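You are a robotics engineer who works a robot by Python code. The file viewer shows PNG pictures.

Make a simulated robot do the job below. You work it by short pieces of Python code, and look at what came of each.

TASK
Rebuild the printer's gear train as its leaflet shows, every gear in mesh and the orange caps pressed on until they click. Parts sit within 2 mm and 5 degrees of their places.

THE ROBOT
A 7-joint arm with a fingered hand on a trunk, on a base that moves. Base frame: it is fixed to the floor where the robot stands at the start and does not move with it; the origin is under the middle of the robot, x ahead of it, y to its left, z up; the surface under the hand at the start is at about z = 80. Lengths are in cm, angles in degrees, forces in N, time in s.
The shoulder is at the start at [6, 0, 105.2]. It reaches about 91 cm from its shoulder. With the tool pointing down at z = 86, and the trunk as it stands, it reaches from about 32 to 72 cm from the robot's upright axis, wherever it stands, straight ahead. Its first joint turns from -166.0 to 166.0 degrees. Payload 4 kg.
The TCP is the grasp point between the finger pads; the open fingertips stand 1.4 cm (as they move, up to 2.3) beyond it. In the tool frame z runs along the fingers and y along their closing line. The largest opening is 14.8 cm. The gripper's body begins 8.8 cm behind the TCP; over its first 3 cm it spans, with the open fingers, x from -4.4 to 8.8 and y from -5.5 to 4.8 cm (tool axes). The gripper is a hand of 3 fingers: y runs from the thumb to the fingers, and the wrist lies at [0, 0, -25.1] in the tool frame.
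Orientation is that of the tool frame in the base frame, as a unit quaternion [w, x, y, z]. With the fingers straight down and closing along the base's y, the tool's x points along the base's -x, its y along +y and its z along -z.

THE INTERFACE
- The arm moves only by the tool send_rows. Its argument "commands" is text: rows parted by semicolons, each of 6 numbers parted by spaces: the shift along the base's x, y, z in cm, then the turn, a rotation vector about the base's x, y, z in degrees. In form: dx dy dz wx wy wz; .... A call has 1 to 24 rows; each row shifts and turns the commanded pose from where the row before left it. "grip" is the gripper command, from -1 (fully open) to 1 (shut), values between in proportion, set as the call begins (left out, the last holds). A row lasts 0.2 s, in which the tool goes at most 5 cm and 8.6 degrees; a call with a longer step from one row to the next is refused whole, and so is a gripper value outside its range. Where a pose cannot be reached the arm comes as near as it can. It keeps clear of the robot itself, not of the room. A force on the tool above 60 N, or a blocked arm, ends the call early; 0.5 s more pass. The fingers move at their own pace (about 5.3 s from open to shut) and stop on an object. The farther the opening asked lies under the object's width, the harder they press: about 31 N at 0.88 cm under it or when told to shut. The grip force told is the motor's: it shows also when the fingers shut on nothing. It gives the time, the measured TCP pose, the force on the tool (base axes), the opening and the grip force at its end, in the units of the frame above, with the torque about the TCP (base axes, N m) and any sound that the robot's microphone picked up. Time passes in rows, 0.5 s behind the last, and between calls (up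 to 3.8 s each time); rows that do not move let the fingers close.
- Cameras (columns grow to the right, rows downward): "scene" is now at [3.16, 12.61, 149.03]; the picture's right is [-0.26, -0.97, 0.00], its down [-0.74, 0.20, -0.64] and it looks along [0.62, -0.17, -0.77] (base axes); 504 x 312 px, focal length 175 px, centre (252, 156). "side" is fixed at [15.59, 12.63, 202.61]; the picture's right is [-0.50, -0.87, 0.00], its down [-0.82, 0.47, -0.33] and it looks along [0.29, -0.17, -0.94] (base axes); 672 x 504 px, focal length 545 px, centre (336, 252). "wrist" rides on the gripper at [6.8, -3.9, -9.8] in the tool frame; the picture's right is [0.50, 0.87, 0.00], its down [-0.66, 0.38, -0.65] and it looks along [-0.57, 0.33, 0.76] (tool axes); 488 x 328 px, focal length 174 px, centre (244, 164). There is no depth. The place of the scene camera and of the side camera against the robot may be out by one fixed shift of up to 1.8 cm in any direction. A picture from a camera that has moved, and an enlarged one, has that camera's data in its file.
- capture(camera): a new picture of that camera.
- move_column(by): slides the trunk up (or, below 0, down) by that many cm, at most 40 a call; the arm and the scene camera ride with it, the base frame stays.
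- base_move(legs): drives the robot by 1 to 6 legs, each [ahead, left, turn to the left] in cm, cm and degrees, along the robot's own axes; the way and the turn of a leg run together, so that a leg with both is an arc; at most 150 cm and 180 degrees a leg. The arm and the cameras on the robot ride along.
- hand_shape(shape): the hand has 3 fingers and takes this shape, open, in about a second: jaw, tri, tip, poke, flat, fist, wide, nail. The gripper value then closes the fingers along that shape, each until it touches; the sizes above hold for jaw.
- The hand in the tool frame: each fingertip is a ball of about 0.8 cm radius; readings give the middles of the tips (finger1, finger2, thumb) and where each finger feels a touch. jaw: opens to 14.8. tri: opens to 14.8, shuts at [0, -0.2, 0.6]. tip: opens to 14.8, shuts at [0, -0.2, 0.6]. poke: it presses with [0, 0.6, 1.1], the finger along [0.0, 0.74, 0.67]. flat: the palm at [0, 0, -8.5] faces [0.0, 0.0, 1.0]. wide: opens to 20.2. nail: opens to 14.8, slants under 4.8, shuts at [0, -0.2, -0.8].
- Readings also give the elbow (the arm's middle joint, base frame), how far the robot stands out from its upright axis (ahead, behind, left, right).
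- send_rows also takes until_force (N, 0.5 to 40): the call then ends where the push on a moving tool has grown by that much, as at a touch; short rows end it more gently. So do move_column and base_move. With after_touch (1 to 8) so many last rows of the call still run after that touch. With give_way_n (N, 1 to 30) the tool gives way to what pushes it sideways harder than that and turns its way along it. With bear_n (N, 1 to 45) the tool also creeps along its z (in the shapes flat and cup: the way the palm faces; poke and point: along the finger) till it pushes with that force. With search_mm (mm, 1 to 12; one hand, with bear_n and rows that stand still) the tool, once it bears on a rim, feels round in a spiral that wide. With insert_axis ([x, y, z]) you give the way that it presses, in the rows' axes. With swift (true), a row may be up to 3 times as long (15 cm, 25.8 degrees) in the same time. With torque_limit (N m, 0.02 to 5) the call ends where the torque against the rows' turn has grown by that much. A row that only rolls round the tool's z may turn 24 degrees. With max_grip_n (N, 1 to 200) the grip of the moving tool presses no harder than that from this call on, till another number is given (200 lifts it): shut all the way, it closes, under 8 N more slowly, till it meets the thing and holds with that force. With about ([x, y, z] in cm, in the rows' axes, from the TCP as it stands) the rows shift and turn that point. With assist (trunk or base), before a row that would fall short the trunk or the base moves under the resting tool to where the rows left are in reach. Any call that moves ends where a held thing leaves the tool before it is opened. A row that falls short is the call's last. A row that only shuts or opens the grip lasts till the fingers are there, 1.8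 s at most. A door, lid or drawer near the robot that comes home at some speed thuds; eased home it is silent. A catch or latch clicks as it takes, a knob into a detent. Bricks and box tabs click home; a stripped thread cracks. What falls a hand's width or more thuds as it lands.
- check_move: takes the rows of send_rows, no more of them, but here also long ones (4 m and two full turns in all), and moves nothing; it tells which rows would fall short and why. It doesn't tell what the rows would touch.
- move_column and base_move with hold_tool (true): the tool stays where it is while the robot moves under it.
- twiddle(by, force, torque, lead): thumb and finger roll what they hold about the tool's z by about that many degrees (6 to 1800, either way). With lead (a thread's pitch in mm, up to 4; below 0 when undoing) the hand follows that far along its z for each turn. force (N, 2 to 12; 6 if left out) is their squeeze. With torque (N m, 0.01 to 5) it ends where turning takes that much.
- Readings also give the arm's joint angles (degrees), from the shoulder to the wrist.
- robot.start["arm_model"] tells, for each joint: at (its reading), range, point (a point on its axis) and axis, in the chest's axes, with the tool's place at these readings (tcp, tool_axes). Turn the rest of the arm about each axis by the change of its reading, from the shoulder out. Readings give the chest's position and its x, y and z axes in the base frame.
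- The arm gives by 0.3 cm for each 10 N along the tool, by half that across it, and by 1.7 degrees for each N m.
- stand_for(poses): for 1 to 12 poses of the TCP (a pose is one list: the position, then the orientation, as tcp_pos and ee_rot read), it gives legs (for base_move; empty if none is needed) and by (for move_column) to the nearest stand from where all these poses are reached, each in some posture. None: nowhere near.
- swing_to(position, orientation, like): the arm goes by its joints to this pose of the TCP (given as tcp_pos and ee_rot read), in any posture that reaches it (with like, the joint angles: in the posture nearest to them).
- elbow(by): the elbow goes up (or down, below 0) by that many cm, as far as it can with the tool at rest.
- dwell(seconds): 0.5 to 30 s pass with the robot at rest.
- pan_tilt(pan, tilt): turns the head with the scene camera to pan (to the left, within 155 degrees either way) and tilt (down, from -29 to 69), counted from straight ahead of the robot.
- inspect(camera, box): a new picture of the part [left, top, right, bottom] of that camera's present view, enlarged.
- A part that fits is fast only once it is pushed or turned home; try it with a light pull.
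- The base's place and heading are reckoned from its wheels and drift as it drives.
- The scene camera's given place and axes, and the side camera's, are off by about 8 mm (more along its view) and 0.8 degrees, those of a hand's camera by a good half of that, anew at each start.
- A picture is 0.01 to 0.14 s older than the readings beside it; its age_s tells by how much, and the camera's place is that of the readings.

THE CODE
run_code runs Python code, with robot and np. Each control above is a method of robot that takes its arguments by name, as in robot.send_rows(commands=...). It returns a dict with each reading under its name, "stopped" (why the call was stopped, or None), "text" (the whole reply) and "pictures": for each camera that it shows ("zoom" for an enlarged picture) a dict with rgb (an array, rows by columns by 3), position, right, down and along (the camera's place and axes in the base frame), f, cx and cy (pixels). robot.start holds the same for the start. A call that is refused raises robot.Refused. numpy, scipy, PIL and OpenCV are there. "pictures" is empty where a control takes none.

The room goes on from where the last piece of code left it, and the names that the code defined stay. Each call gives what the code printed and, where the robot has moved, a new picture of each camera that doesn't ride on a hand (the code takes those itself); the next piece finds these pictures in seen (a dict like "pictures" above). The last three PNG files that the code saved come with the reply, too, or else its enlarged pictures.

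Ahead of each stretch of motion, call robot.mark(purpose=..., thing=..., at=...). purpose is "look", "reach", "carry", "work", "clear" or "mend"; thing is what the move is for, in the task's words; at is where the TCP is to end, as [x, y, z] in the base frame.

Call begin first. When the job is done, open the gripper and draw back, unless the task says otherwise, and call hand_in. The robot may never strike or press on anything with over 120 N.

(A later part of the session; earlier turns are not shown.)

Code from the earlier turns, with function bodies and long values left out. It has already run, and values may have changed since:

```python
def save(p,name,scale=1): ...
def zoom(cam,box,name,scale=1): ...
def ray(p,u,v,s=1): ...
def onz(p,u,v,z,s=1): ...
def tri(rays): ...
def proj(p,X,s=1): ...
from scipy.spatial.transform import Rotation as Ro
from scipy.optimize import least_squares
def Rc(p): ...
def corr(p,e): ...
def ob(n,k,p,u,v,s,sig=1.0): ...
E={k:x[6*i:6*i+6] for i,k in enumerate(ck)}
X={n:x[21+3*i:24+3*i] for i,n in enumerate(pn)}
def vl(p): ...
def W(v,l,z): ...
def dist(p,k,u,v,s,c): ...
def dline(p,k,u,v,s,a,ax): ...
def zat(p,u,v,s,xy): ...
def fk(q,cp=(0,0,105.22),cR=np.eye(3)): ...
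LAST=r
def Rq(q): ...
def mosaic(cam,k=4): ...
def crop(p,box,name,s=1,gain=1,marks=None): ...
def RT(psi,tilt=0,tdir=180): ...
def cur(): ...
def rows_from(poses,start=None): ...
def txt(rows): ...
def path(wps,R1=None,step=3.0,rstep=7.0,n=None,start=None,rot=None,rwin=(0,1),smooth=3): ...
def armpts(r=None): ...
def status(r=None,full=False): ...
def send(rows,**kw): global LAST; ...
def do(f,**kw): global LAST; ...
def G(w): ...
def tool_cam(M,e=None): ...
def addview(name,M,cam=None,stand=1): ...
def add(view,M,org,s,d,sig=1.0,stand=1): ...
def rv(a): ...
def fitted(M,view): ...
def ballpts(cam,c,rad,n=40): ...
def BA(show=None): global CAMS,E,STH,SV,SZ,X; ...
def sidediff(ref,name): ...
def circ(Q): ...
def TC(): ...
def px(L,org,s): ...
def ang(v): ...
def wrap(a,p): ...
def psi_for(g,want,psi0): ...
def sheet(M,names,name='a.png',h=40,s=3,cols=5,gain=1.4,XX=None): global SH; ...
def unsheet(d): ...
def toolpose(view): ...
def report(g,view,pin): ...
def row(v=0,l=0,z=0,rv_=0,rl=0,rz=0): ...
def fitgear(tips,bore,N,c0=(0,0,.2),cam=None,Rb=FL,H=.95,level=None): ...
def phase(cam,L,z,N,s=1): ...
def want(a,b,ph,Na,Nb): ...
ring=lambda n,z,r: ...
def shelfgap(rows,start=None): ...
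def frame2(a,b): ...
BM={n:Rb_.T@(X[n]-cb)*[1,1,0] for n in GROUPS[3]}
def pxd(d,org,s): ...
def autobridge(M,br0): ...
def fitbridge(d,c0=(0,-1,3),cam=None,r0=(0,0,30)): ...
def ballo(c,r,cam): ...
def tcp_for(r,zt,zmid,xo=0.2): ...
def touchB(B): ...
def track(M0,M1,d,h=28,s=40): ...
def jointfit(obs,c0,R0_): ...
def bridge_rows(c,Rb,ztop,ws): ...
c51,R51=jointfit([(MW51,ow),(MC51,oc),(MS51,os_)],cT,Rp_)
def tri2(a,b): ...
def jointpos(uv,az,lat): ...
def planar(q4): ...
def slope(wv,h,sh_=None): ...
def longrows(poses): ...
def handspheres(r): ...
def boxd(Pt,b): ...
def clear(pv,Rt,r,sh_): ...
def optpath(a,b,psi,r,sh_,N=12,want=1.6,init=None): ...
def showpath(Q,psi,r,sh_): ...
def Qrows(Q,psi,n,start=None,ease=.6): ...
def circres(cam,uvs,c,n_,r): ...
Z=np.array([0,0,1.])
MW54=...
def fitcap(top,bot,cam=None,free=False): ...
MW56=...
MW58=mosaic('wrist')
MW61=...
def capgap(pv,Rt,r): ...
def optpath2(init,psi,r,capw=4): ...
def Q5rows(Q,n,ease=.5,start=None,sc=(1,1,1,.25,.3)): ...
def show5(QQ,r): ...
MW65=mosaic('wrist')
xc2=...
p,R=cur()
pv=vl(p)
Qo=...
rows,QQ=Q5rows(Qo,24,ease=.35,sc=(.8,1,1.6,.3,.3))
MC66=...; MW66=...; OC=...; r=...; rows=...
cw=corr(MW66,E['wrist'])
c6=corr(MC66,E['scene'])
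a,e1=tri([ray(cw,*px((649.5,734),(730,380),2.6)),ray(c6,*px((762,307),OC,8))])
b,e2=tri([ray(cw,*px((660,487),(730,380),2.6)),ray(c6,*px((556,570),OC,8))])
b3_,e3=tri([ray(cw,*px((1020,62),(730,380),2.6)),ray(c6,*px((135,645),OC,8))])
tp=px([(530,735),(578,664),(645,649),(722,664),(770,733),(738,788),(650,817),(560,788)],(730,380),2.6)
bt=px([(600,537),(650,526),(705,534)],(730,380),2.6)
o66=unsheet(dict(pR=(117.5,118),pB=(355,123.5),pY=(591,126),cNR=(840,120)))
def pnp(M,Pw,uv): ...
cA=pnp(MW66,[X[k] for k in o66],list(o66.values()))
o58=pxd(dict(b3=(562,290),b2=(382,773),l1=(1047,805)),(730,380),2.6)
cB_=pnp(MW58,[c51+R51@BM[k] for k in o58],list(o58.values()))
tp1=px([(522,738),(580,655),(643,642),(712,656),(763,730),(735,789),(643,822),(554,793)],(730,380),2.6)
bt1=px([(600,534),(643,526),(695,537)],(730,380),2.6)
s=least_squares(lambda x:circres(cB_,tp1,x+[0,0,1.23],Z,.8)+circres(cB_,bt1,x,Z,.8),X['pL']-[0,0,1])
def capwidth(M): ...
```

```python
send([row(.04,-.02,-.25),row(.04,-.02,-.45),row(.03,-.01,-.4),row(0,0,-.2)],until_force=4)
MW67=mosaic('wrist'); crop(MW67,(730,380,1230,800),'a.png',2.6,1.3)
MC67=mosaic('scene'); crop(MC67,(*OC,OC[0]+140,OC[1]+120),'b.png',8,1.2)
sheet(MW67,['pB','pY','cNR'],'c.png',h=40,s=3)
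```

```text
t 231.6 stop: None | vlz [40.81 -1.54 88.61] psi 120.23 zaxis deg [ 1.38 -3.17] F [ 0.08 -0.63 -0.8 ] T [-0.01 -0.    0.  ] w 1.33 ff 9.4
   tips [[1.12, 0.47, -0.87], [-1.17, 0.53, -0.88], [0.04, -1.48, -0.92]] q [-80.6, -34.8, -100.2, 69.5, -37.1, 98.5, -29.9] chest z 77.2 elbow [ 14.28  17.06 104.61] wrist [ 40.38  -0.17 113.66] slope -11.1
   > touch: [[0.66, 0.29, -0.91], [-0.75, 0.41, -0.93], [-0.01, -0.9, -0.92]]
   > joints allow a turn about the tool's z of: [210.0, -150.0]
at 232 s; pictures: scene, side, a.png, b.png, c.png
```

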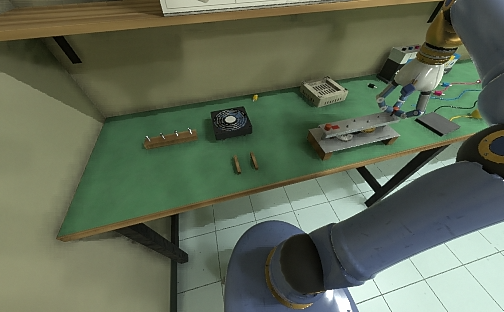

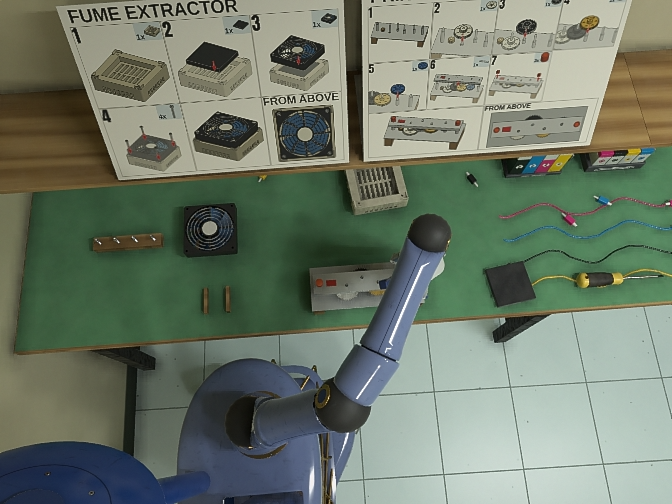

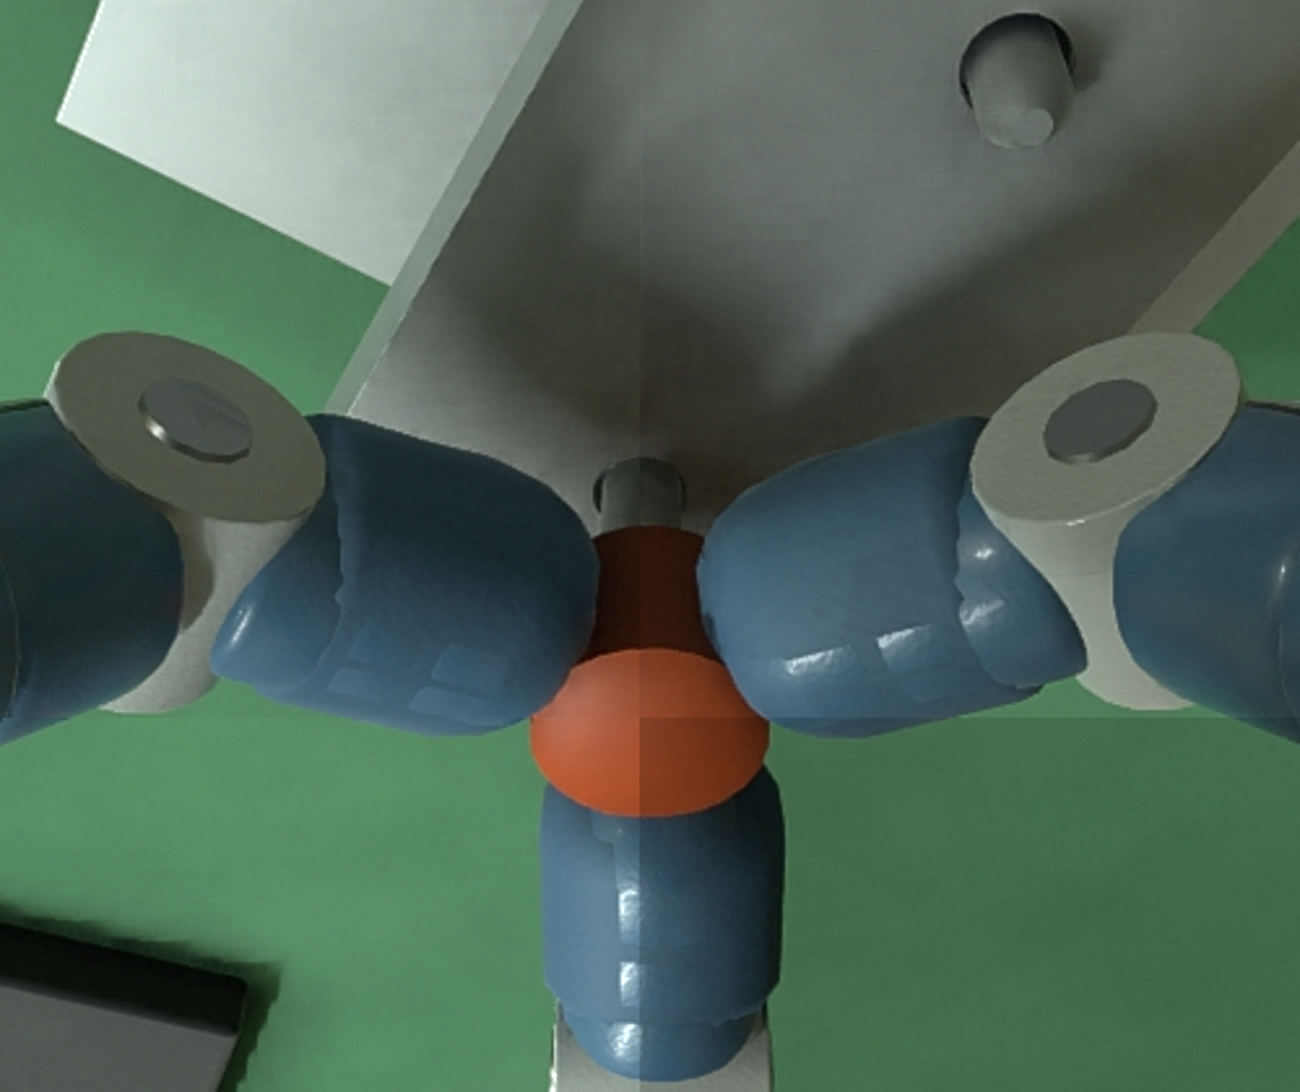

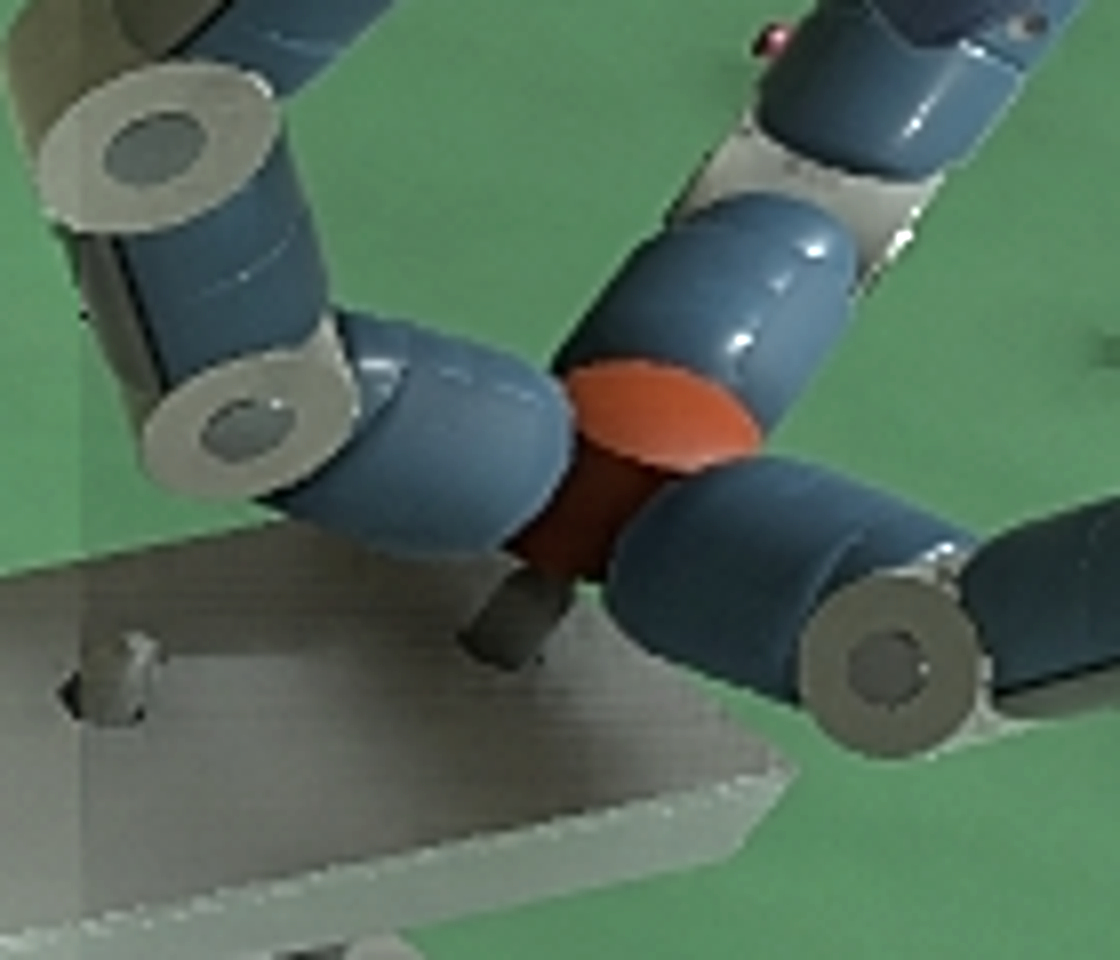

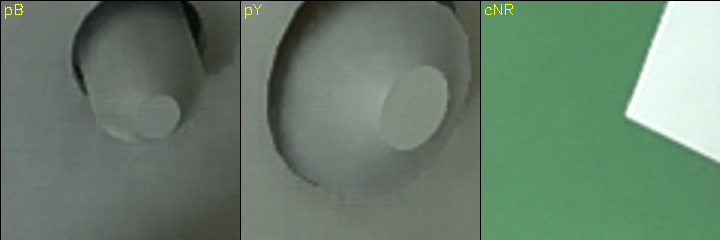

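```python
o67=unsheet(dict(pB=(158,117),pY=(414,108),cNR=(625,116)))
cA=pnp(MW67,[X[k] for k in o67],list(o67.values()))
s=least_squares(lambda x:circres(cA,tp,x+[0,0,1.23],Z,.8)+circres(cA,bt,x,Z,.8),X['pR']); dv=vl(X['pR']-s.x); print('post-cap',dv)
if np.hypot(*dv[:2])<.2:
    p,R=cur(); robot.mark(purpose='work',thing='orange cap',at=list(p+[0,0,-1.0]))
    send([row(dv[0]*.6,dv[1]*.6,-.15),row(z=-.2),row(z=-.2),row(z=-.2),row(z=-.15),row(z=-.12),row(),row(),row()],until_force=8)
    MW68=mosaic('wrist'); crop(MW68,(730,380,1230,800),'a.png',2.6,1.3)
    MC68=mosaic('scene'); crop(MC68,(*OC,OC[0]+140,OC[1]+120),'b.png',8,1.2)
```

```text
pnp [-0.18  0.    0.04 -0.02 -0.02 -0.02] 0.6099198455963671
post-cap [-0.13  0.09 -0.21]
t 233.6 stop: None | vlz [40.64 -1.54 87.67] psi 120.23 zaxis deg [ 1.38 -3.17] F [ 0.92 -0.78  0.3 ] T [ 0.01 -0.   -0.01] w 1.36 ff 10.0
   tips [[1.12, 0.47, -0.87], [-1.17, 0.53, -0.88], [0.04, -1.48, -0.92]] q [-79.3, -34.8, -99.8, 72.0, -37.0, 96.6, -29.4] chest z 77.2 elbow [ 13.53  17.01 104.71] wrist [ 40.32  -0.07 112.68] slope -9.3
   > mean force: [0.0, 0.04, 0.25]
   > touch: [[0.65, 0.3, -0.89], [-0.7, 0.4, -0.82], [0.0, -0.93, -0.94]]
   > joints allow a turn about the tool's z of: [220.0, -150.0]
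at 234 s; pictures: scene, side, a.png, b.png
```

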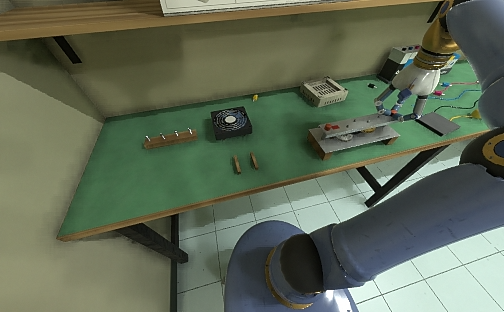

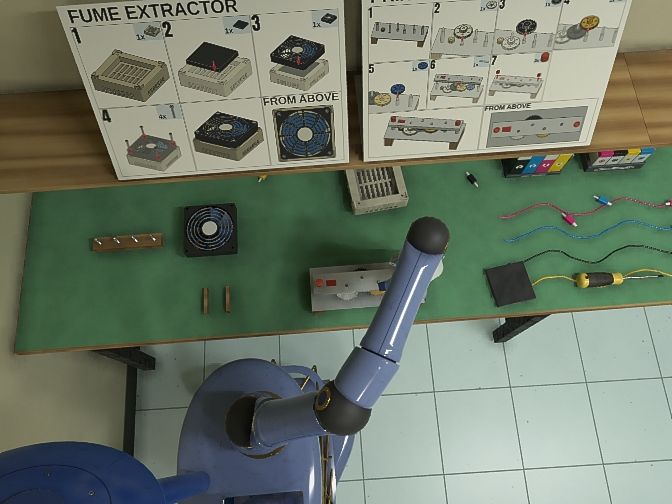

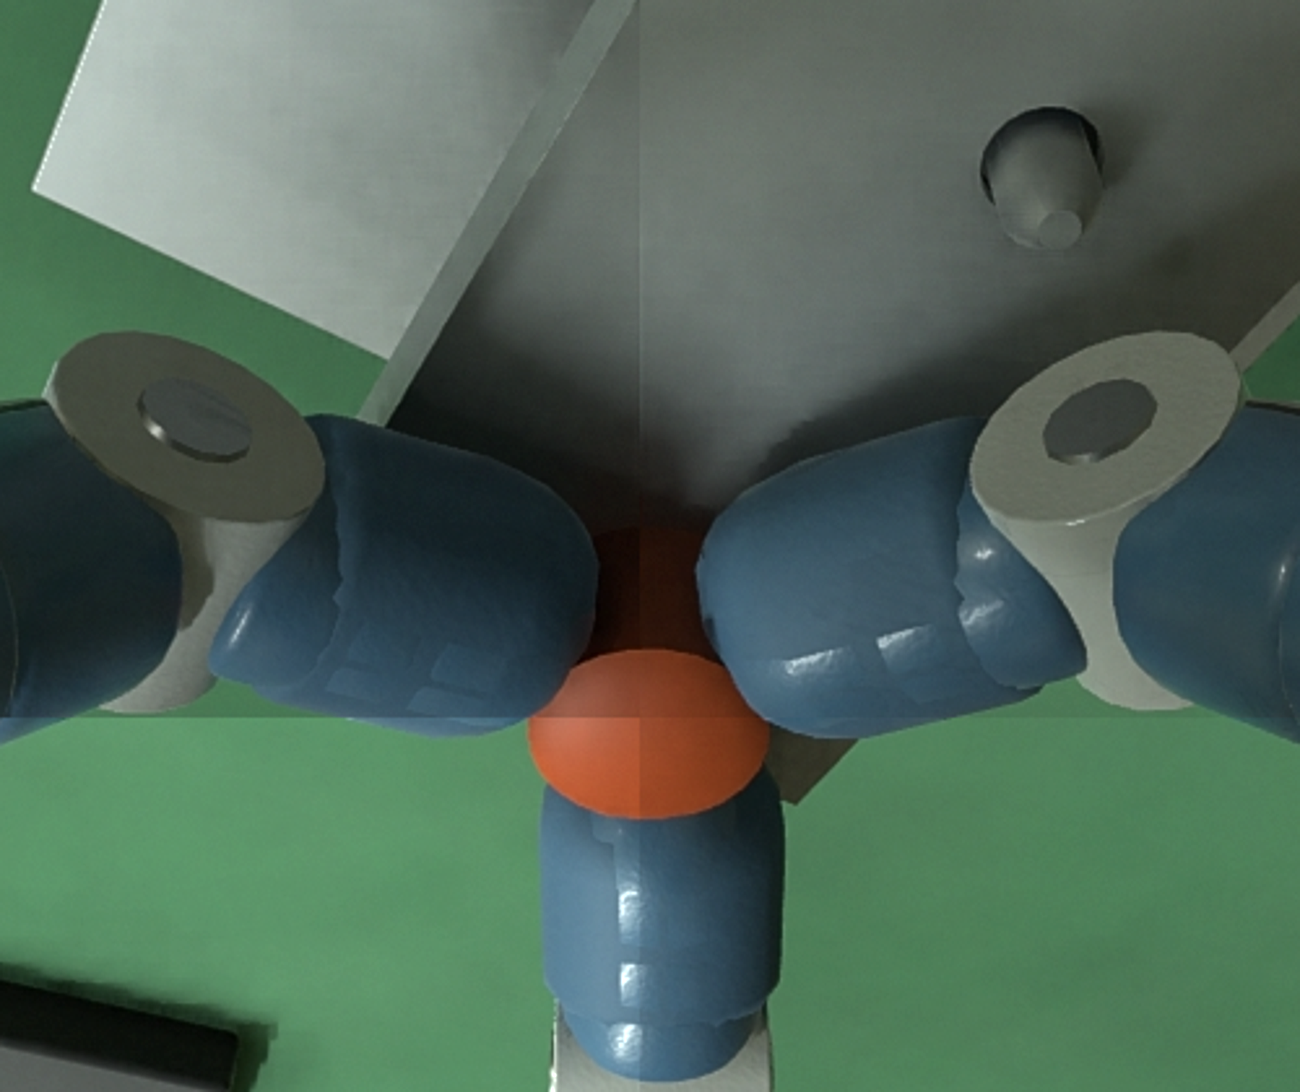

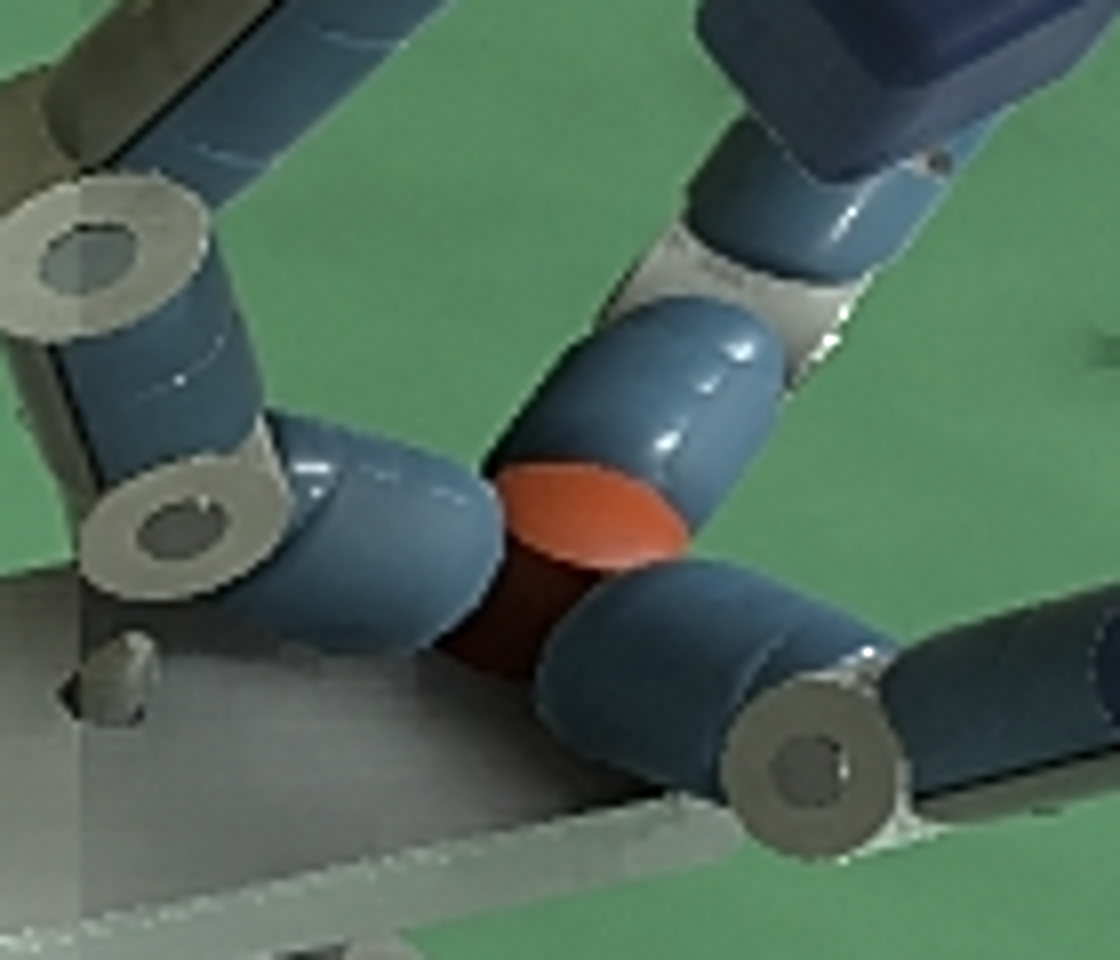

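```python
p,R=cur(); dr=np.degrees(Ro.from_matrix(RT(120.2)@R.T).as_rotvec()); off=R@np.array([.06,-.08,0]); off[2]=0
robot.mark(purpose='work',thing='orange cap',at=[p[0]+off[0],p[1]+off[1],88.9])
rows=[np.r_[off*w+[0,0,z],dr*w] for z,w in zip([.03,.1,.4,.7,.45],[0,.1,.3,.35,.25])]
send(rows,grip=G(2.2))
if LAST['tcp_pos'][2]>89.15:
    send([row(),row()],grip=1,max_grip_n=10)
    MC69=mosaic('scene'); crop(MC69,(*OC,OC[0]+140,OC[1]+120),'c.png',8,1.2)
    if LAST['grip_width']<.3:
        send([row(z=-.2)]*9,until_force=25)
MW70=mosaic('wrist'); crop(MW70,(730,380,1230,800),'a.png',2.6,1.3)
MC70=mosaic('scene'); crop(MC70,(*OC,OC[0]+140,OC[1]+120),'b.png',8,1.2)
```

```text
t 235.7 stop: None | vlz [40.78 -1.41 89.34] psi 120.15 zaxis deg [-0.28 -0.23] F [ 0.26 -0.54  0.8 ] T [ 0.   -0.01  0.01] w 2.1 ff 0.1
   tips [[1.56, 0.93, -0.78], [-1.63, 0.86, -0.81], [-0.03, -1.88, -0.86]] q [-84.3, -36.5, -101.8, 64.5, -37.2, 103.8, -30.4] chest z 77.2 elbow [ 15.57  15.96 103.78] wrist [ 40.9   -1.25 114.31] slope -13.7
   > joints allow a turn about the tool's z of: [210.0, -150.0]
t 237.2 stop: None | vlz [40.79 -1.38 89.34] psi 120.15 zaxis deg [-0.34 -0.33] F [0.32 0.49 0.5 ] T [ 0.01 -0.02  0.01] w 0.0 ff 3.0
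   tips [[0.58, 0.33, -0.65], [-0.68, 0.33, -0.77], [-0.04, -0.7, -0.81]] q [-84.3, -36.5, -101.8, 64.6, -37.2, 103.7, -30.4] chest z 77.2 elbow [ 15.57  15.96 103.78] wrist [ 40.93  -1.23 114.27] slope -13.6
   > mean force: [-0.04, -0.01, -0.07]
   > joints allow a turn about the tool's z of: [210.0, -150.0]
t 239.3 stop: stopped in row 8: the force on the tool changed by as much as was asked; the commanded pose now lies on the row's line, as far along as the tool got | vlz [40.76 -1.41 89.14] psi 120.15 zaxis deg [-0.24 -0.39] F [0.72 0.12 5.2 ] T [-0.01 -0.    0.  ] w 0.0 ff 10.1
   tips [[0.54, 0.25, -0.72], [-0.54, 0.36, -0.75], [-0.04, -0.7, -0.81]] q [-84.3, -36.7, -101.7, 64.9, -37.4, 103.4, -30.2] chest z 77.18 elbow [ 15.43  16.   103.8 ] wrist [ 41.01  -1.24 114.04] slope -13.3
   > joints allow a turn about the tool's z of: [210.0, -150.0]
   > heard: snap
   > stopped in row 8: the force on the tool changed by as much as was asked; the commanded pose now lies on the row's line, as far along as the tool got
at 239 s; pictures: scene, side, c.png, a.png, b.png
```

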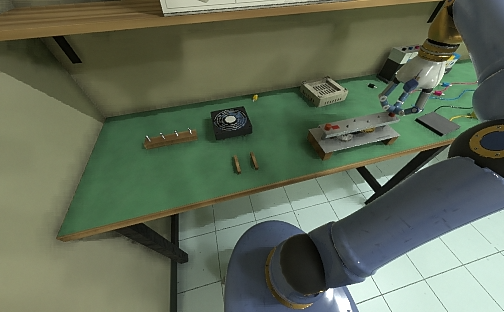

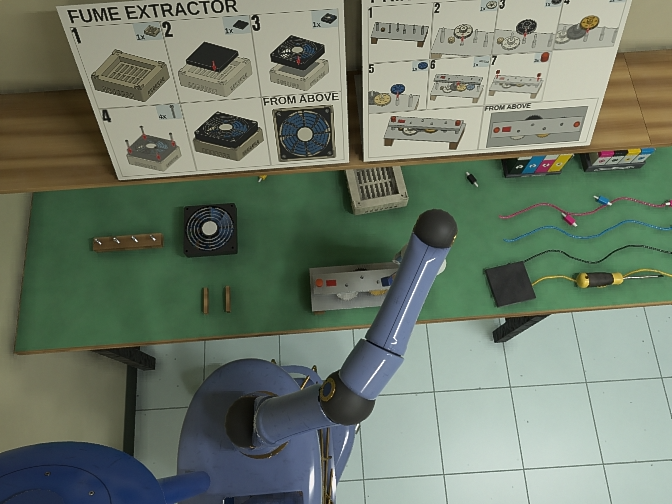

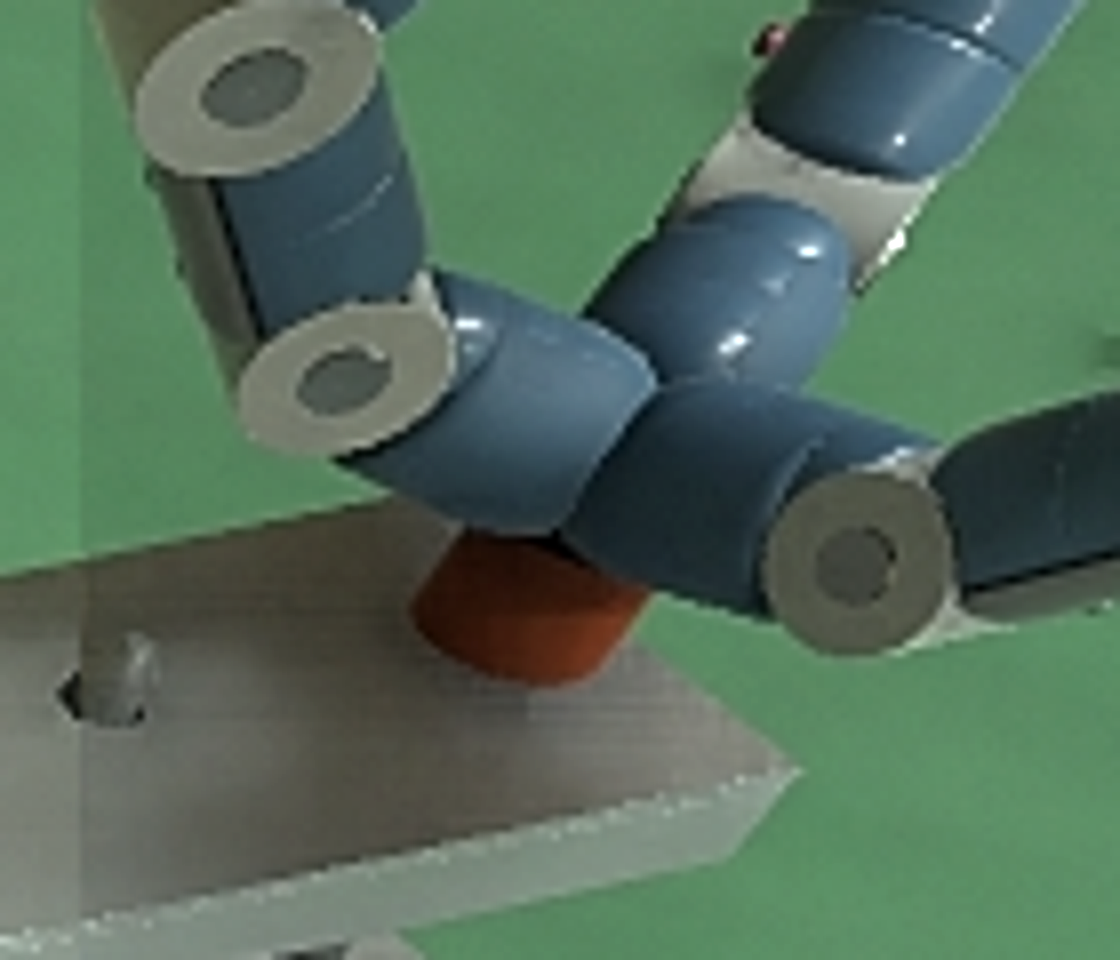

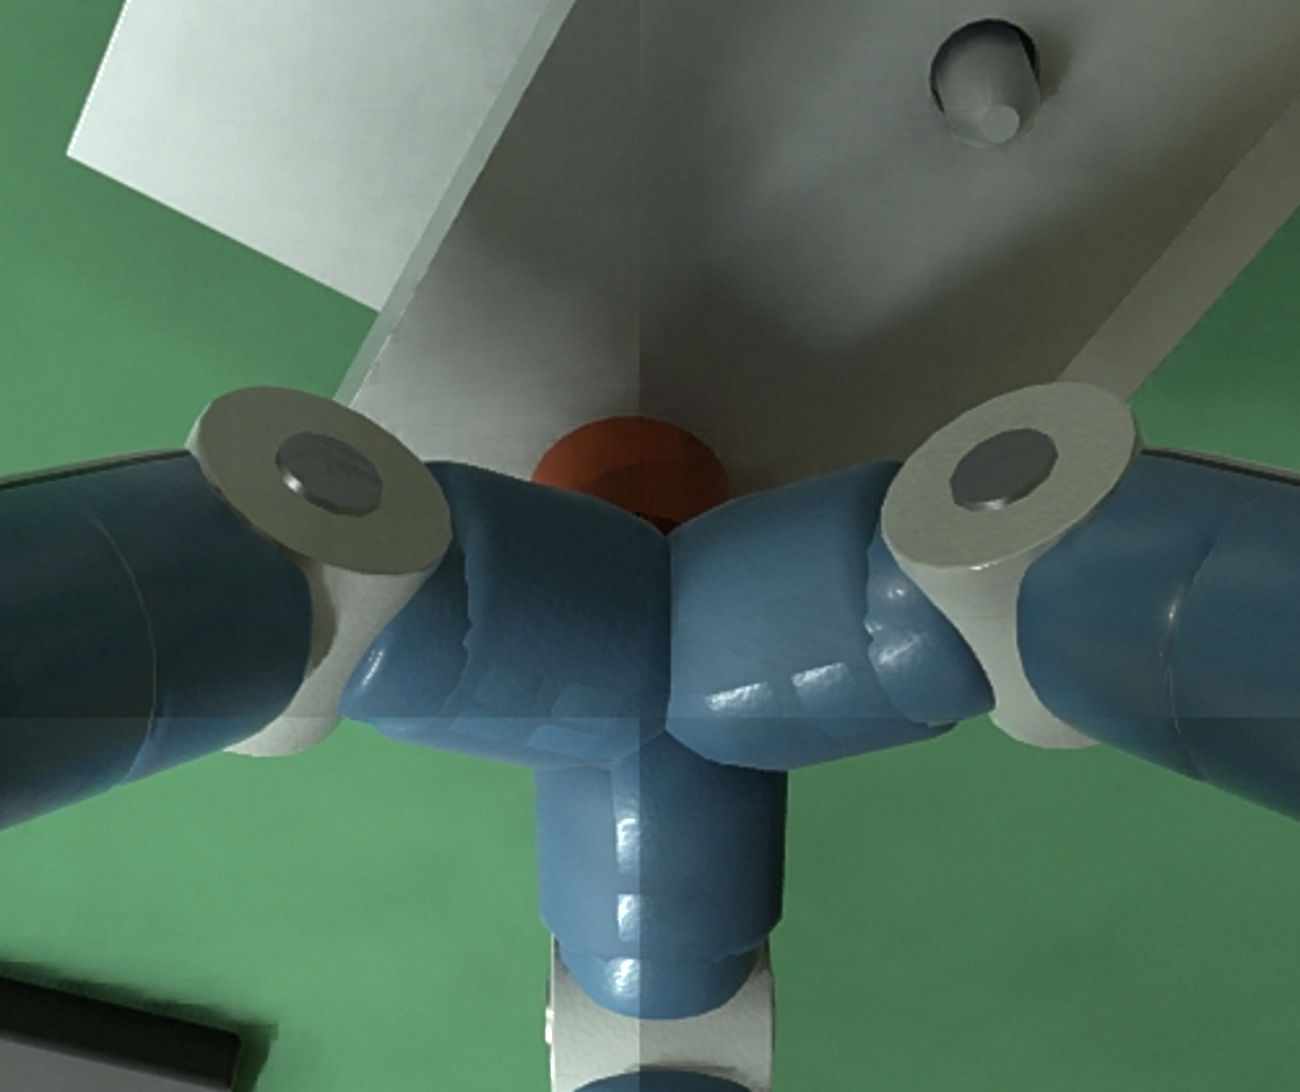

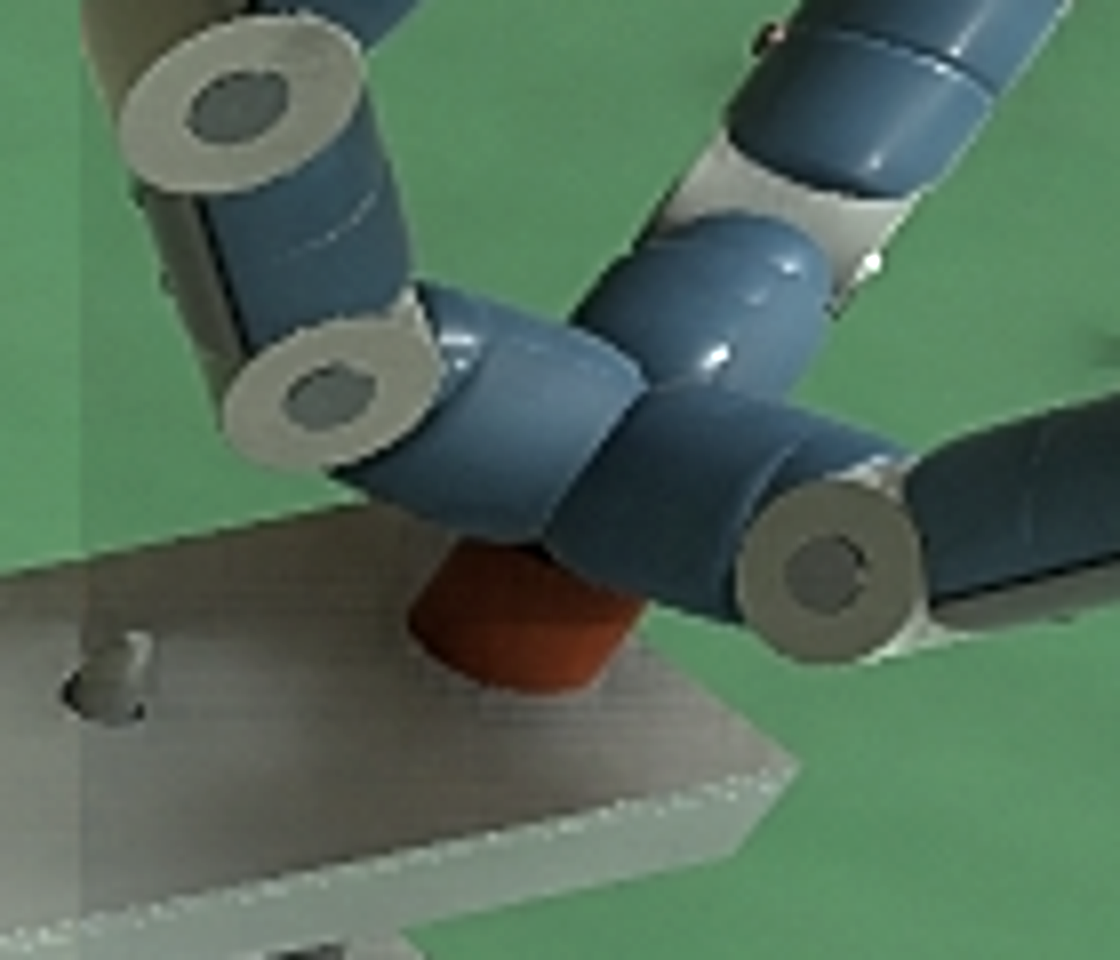

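```python
p,R=cur()
robot.mark(purpose='work',thing='orange cap',at=[p[0],p[1],87.8])
send([row(0,0,.2),row(-.12,-.06,.05),row(-.05,-.03,0),row()],grip=G(2.3))
if LAST['grip_width']>1.9:
    send([row(z=-.45),row(z=-.55),row(z=-.35),row(z=-.1)],until_force=4)
    MW71=mosaic('wrist'); crop(MW71,(730,380,1230,800),'a.png',2.6,1.3)
    if not LAST['stopped']:
        send([row(),row()],grip=1,max_grip_n=9)
        send([row(z=.08),row(z=.08),row(z=.06),row(),row(),row()],until_force=5)
        MC72=mosaic('scene'); crop(MC72,(*OC,OC[0]+140,OC[1]+120),'c.png',8,1.2)
```

```text
t 240.3 stop: None | vlz [40.54 -1.52 88.98] psi 120.15 zaxis deg [-0.34 -0.33] F [0.19 0.31 0.2 ] T [-0.    0.01  0.03] w 2.18 ff 0.0
   tips [[1.73, 0.99, -0.8], [-1.81, 0.88, -0.76], [0.04, -1.84, -0.75]] q [-84.0, -36.7, -101.6, 64.9, -37.4, 103.5, -30.5] chest z 77.2 elbow [ 15.03  15.92 103.86] wrist [ 40.84  -1.36 114.08] slope -13.4
   > joints allow a turn about the tool's z of: [210.0, -150.0]
t 241.5 stop: None | vlz [40.52 -1.56 87.67] psi 120.15 zaxis deg [-0.34 -0.33] F [ 0.44 -0.23  0.4 ] T [-0.01 -0.02  0.  ] w 2.23 ff 0.0
   tips [[1.73, 0.99, -0.8], [-1.81, 0.88, -0.76], [0.04, -1.84, -0.75]] q [-82.4, -36.9, -101.2, 68.2, -37.2, 100.9, -29.8] chest z 77.24 elbow [ 14.86  15.98 103.87] wrist [ 40.62  -1.27 112.72] slope -10.9
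   > touch: [[1.71, 0.99, -0.04], -, -]
   > joints allow a turn about the tool's z of: [210.0, -150.0]
t 242.9 stop: None | vlz [40.51 -1.55 87.62] psi 120.15 zaxis deg [-0.34 -0.33] F [-0.45  0.01  0.4 ] T [ 0.    0.02 -0.02] w 1.21 ff 6.1
   tips [[1.12, 0.58, -0.85], [-1.27, 0.65, -0.9], [-0.01, -1.41, -0.86]] q [-82.3, -36.9, -101.2, 68.3, -37.2, 100.9, -29.7] chest z 77.23 elbow [ 14.86  15.98 103.87] wrist [ 40.58  -1.3  112.66] slope -10.8
   > mean force: [-0.06, 0.62, 0.3]
   > touch: [[0.71, 0.37, -0.88], [-0.74, 0.49, -0.91], [0.06, -0.77, -0.86]]
   > joints allow a turn about the tool's z of: [210.0, -150.0]
t 244.3 stop: None | vlz [40.41 -1.57 87.79] psi 120.15 zaxis deg [-0.34 -0.33] F [ 0.22 -0.   -3.4 ] T [-0.01  0.02  0.  ] w 1.18 ff 8.2
   tips [[1.07, 0.79, -0.77], [-1.27, 0.65, -0.9], [0.0, -1.29, -0.9]] q [-82.2, -36.8, -101.1, 68.3, -37.2, 101.0, -29.8] chest z 77.23 elbow [ 14.37  15.89 103.79] wrist [ 40.56  -1.26 112.75] slope -10.9
   > mean force: [1.23, -0.21, -2.81]
   > touch: [[0.61, 0.37, -0.82], [-0.81, 0.53, -0.88], [-0.02, -0.62, -0.89]]
   > joints allow a turn about the tool's z of: [220.0, -150.0]
at 244 s; pictures: scene, side, a.png, c.png
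```

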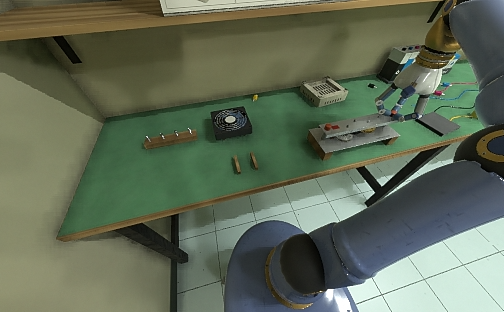

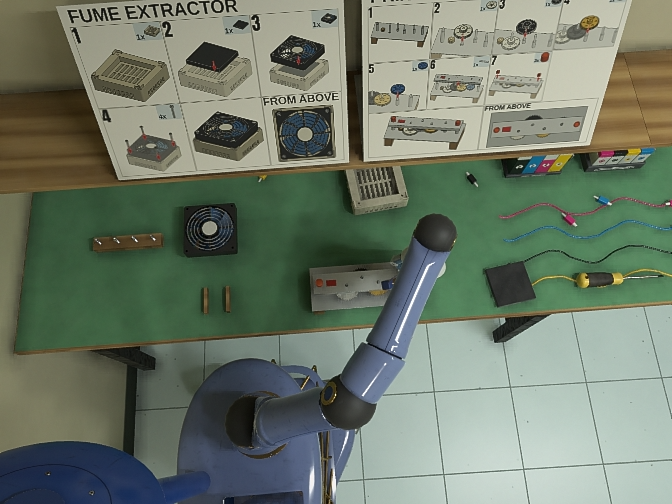

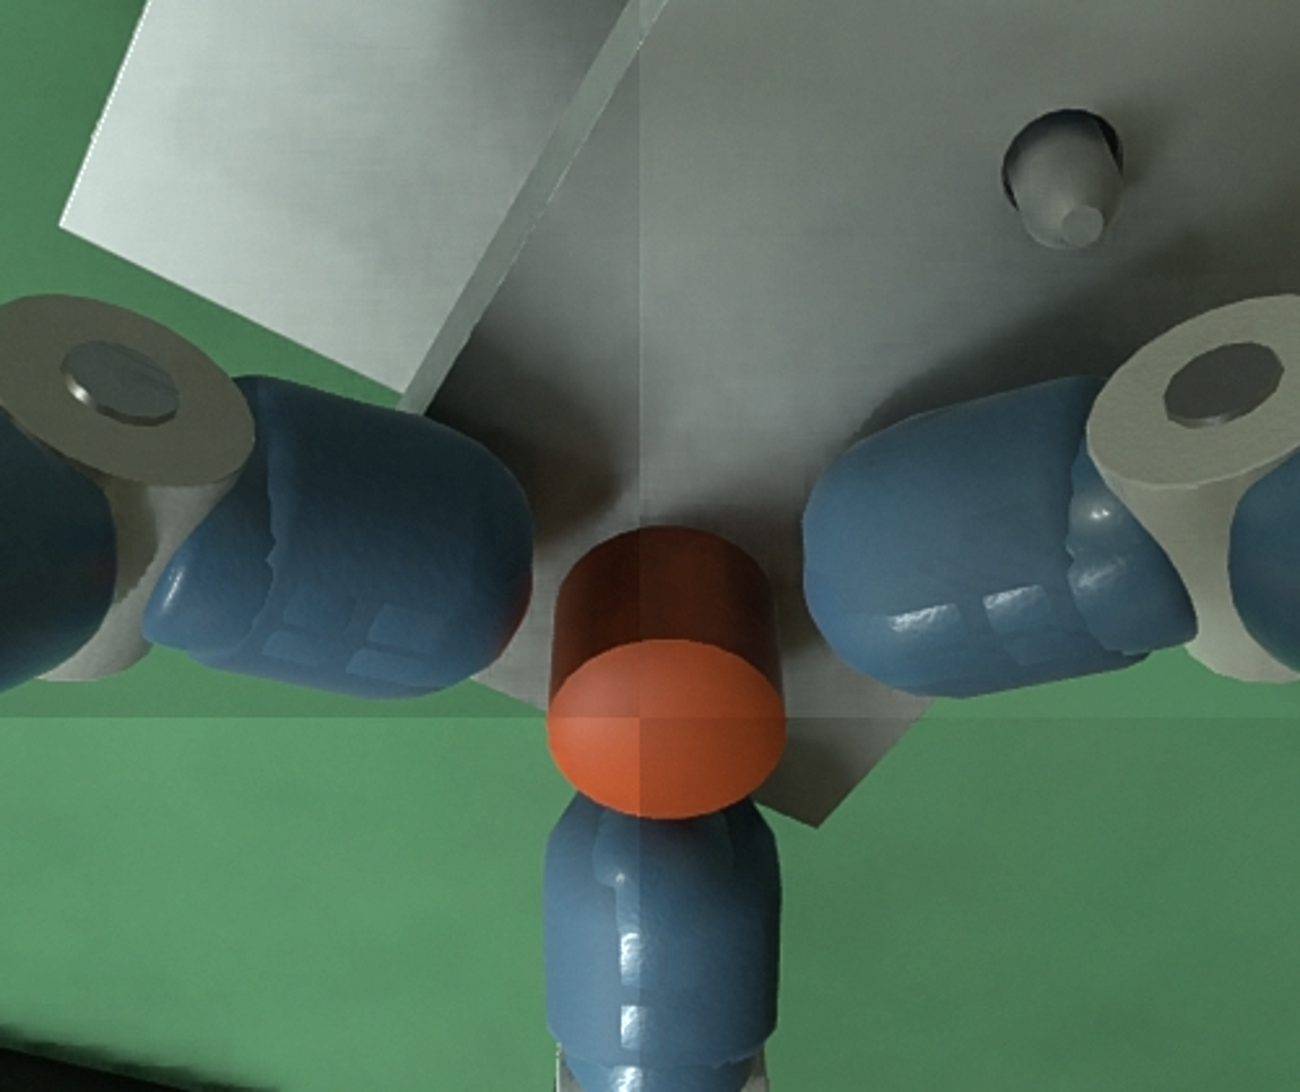

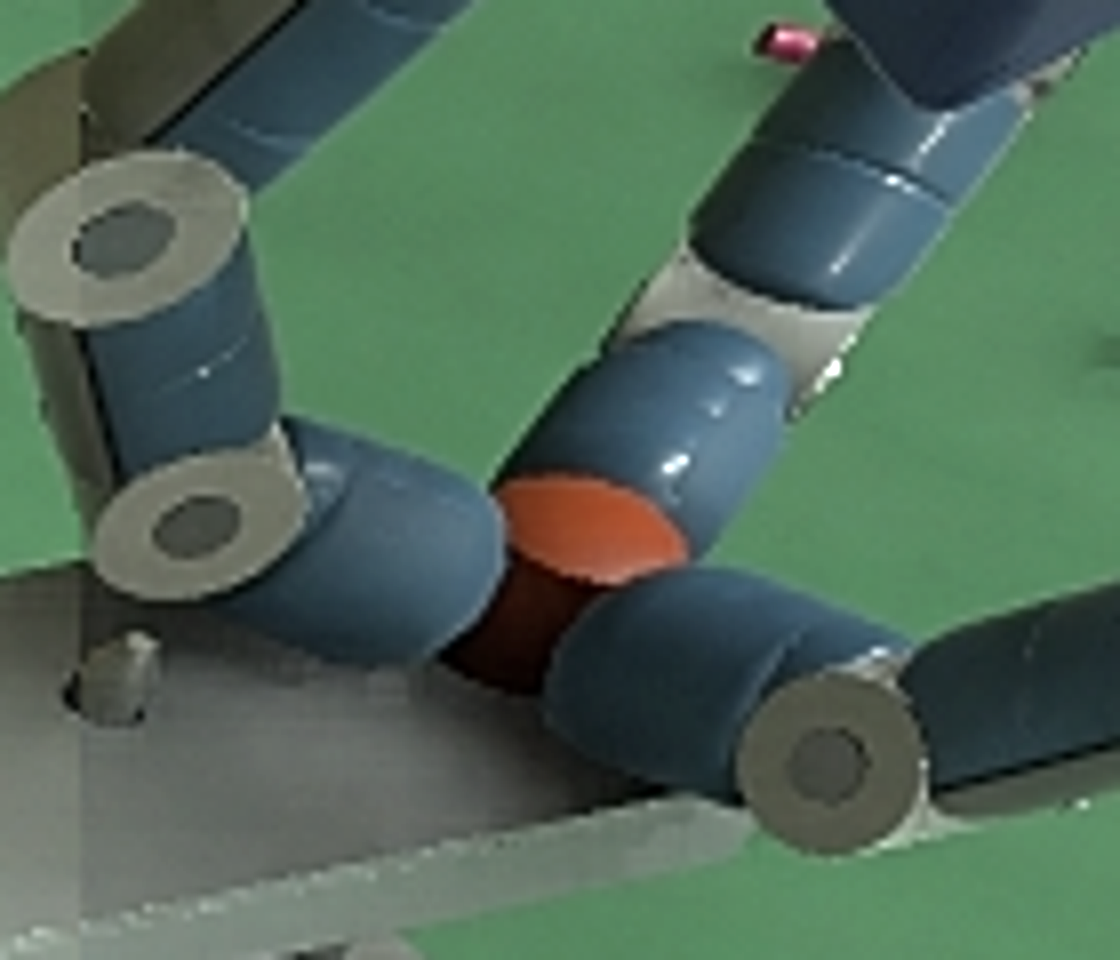

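```python
p,R=cur(); pe=W(22,-1,98)
robot.mark(purpose='clear',thing='orange cap',at=list(pe))
rows=path([p+W(-.3,0,5),W(32,-1.3,96),pe],RT(120,22,130),n=23,rwin=(.06,.8)); print(np.cumsum(rows[:,2])[:10])
r=robot.check_move(commands=txt(rows)); print(r['text'])
if 'every row' in r['text']:
    send([row()],grip=G(2.2))
    send(rows,grip=-1)
    MS73=mosaic('side'); crop(MS73,(1200,990,1760,1290),'a.png',2.5,1.2)
    MC73=mosaic('scene'); crop(MC73,(1210,410,1630,660),'b.png',3.6,1.4)
    MW73=mosaic('wrist'); crop(MW73,(0,0,1952,1312),'c.png',0.6,1.2)
```

```text
[0.48 1.11 1.87 2.75 3.71 4.65 5.45 5.98 6.44 6.91]
every row is in reach
fingertips at the last pose, as now bent (base frame): [[20.5, -9.4, 98.7], [19.5, -11.3, 99.4], [18.3, -9.5, 98.6]]
t 245.6 stop: None | vlz [40.46 -1.51 87.85] psi 120.15 zaxis deg [-0.34 -0.33] F [-1.11  0.25  0.  ] T [ 0.03  0.01 -0.01] w 2.16 ff 0.1
   tips [[1.62, 0.94, -0.74], [-1.55, 1.03, -0.92], [-0.05, -1.77, -0.82]] q [-82.3, -36.8, -101.1, 68.1, -37.2, 101.1, -29.9] chest z 77.23 elbow [ 14.27  15.67 103.8 ] wrist [ 40.55  -1.24 112.84] slope -11.0
   > mean force: [0.25, -0.05, -1.57]
   > joints allow a turn about the tool's z of: [220.0, -150.0]
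t 250.9 stop: None | vlz [21.93 -1.01 98.11] psi 119.33 zaxis deg [ 14.08 -16.06] F [ 0.4  -0.14  0.2 ] T [0.04 0.02 0.03] w 14.78 ff 0.1
   tips [[7.09, 4.1, 0.58], [-7.06, 4.11, 0.62], [-0.01, -8.21, 0.59]] q [-1.0, -21.1, -60.8, 84.2, -13.7, 84.4, -62.9] chest z 77.28 elbow [  3.48  33.47 109.55] wrist [ 15.81   6.08 121.37] slope -15.6
   > joints allow a turn about the tool's z of: [250.0, 0.0]
at 251 s; pictures: scene, side, a.png, b.png, c.png
```

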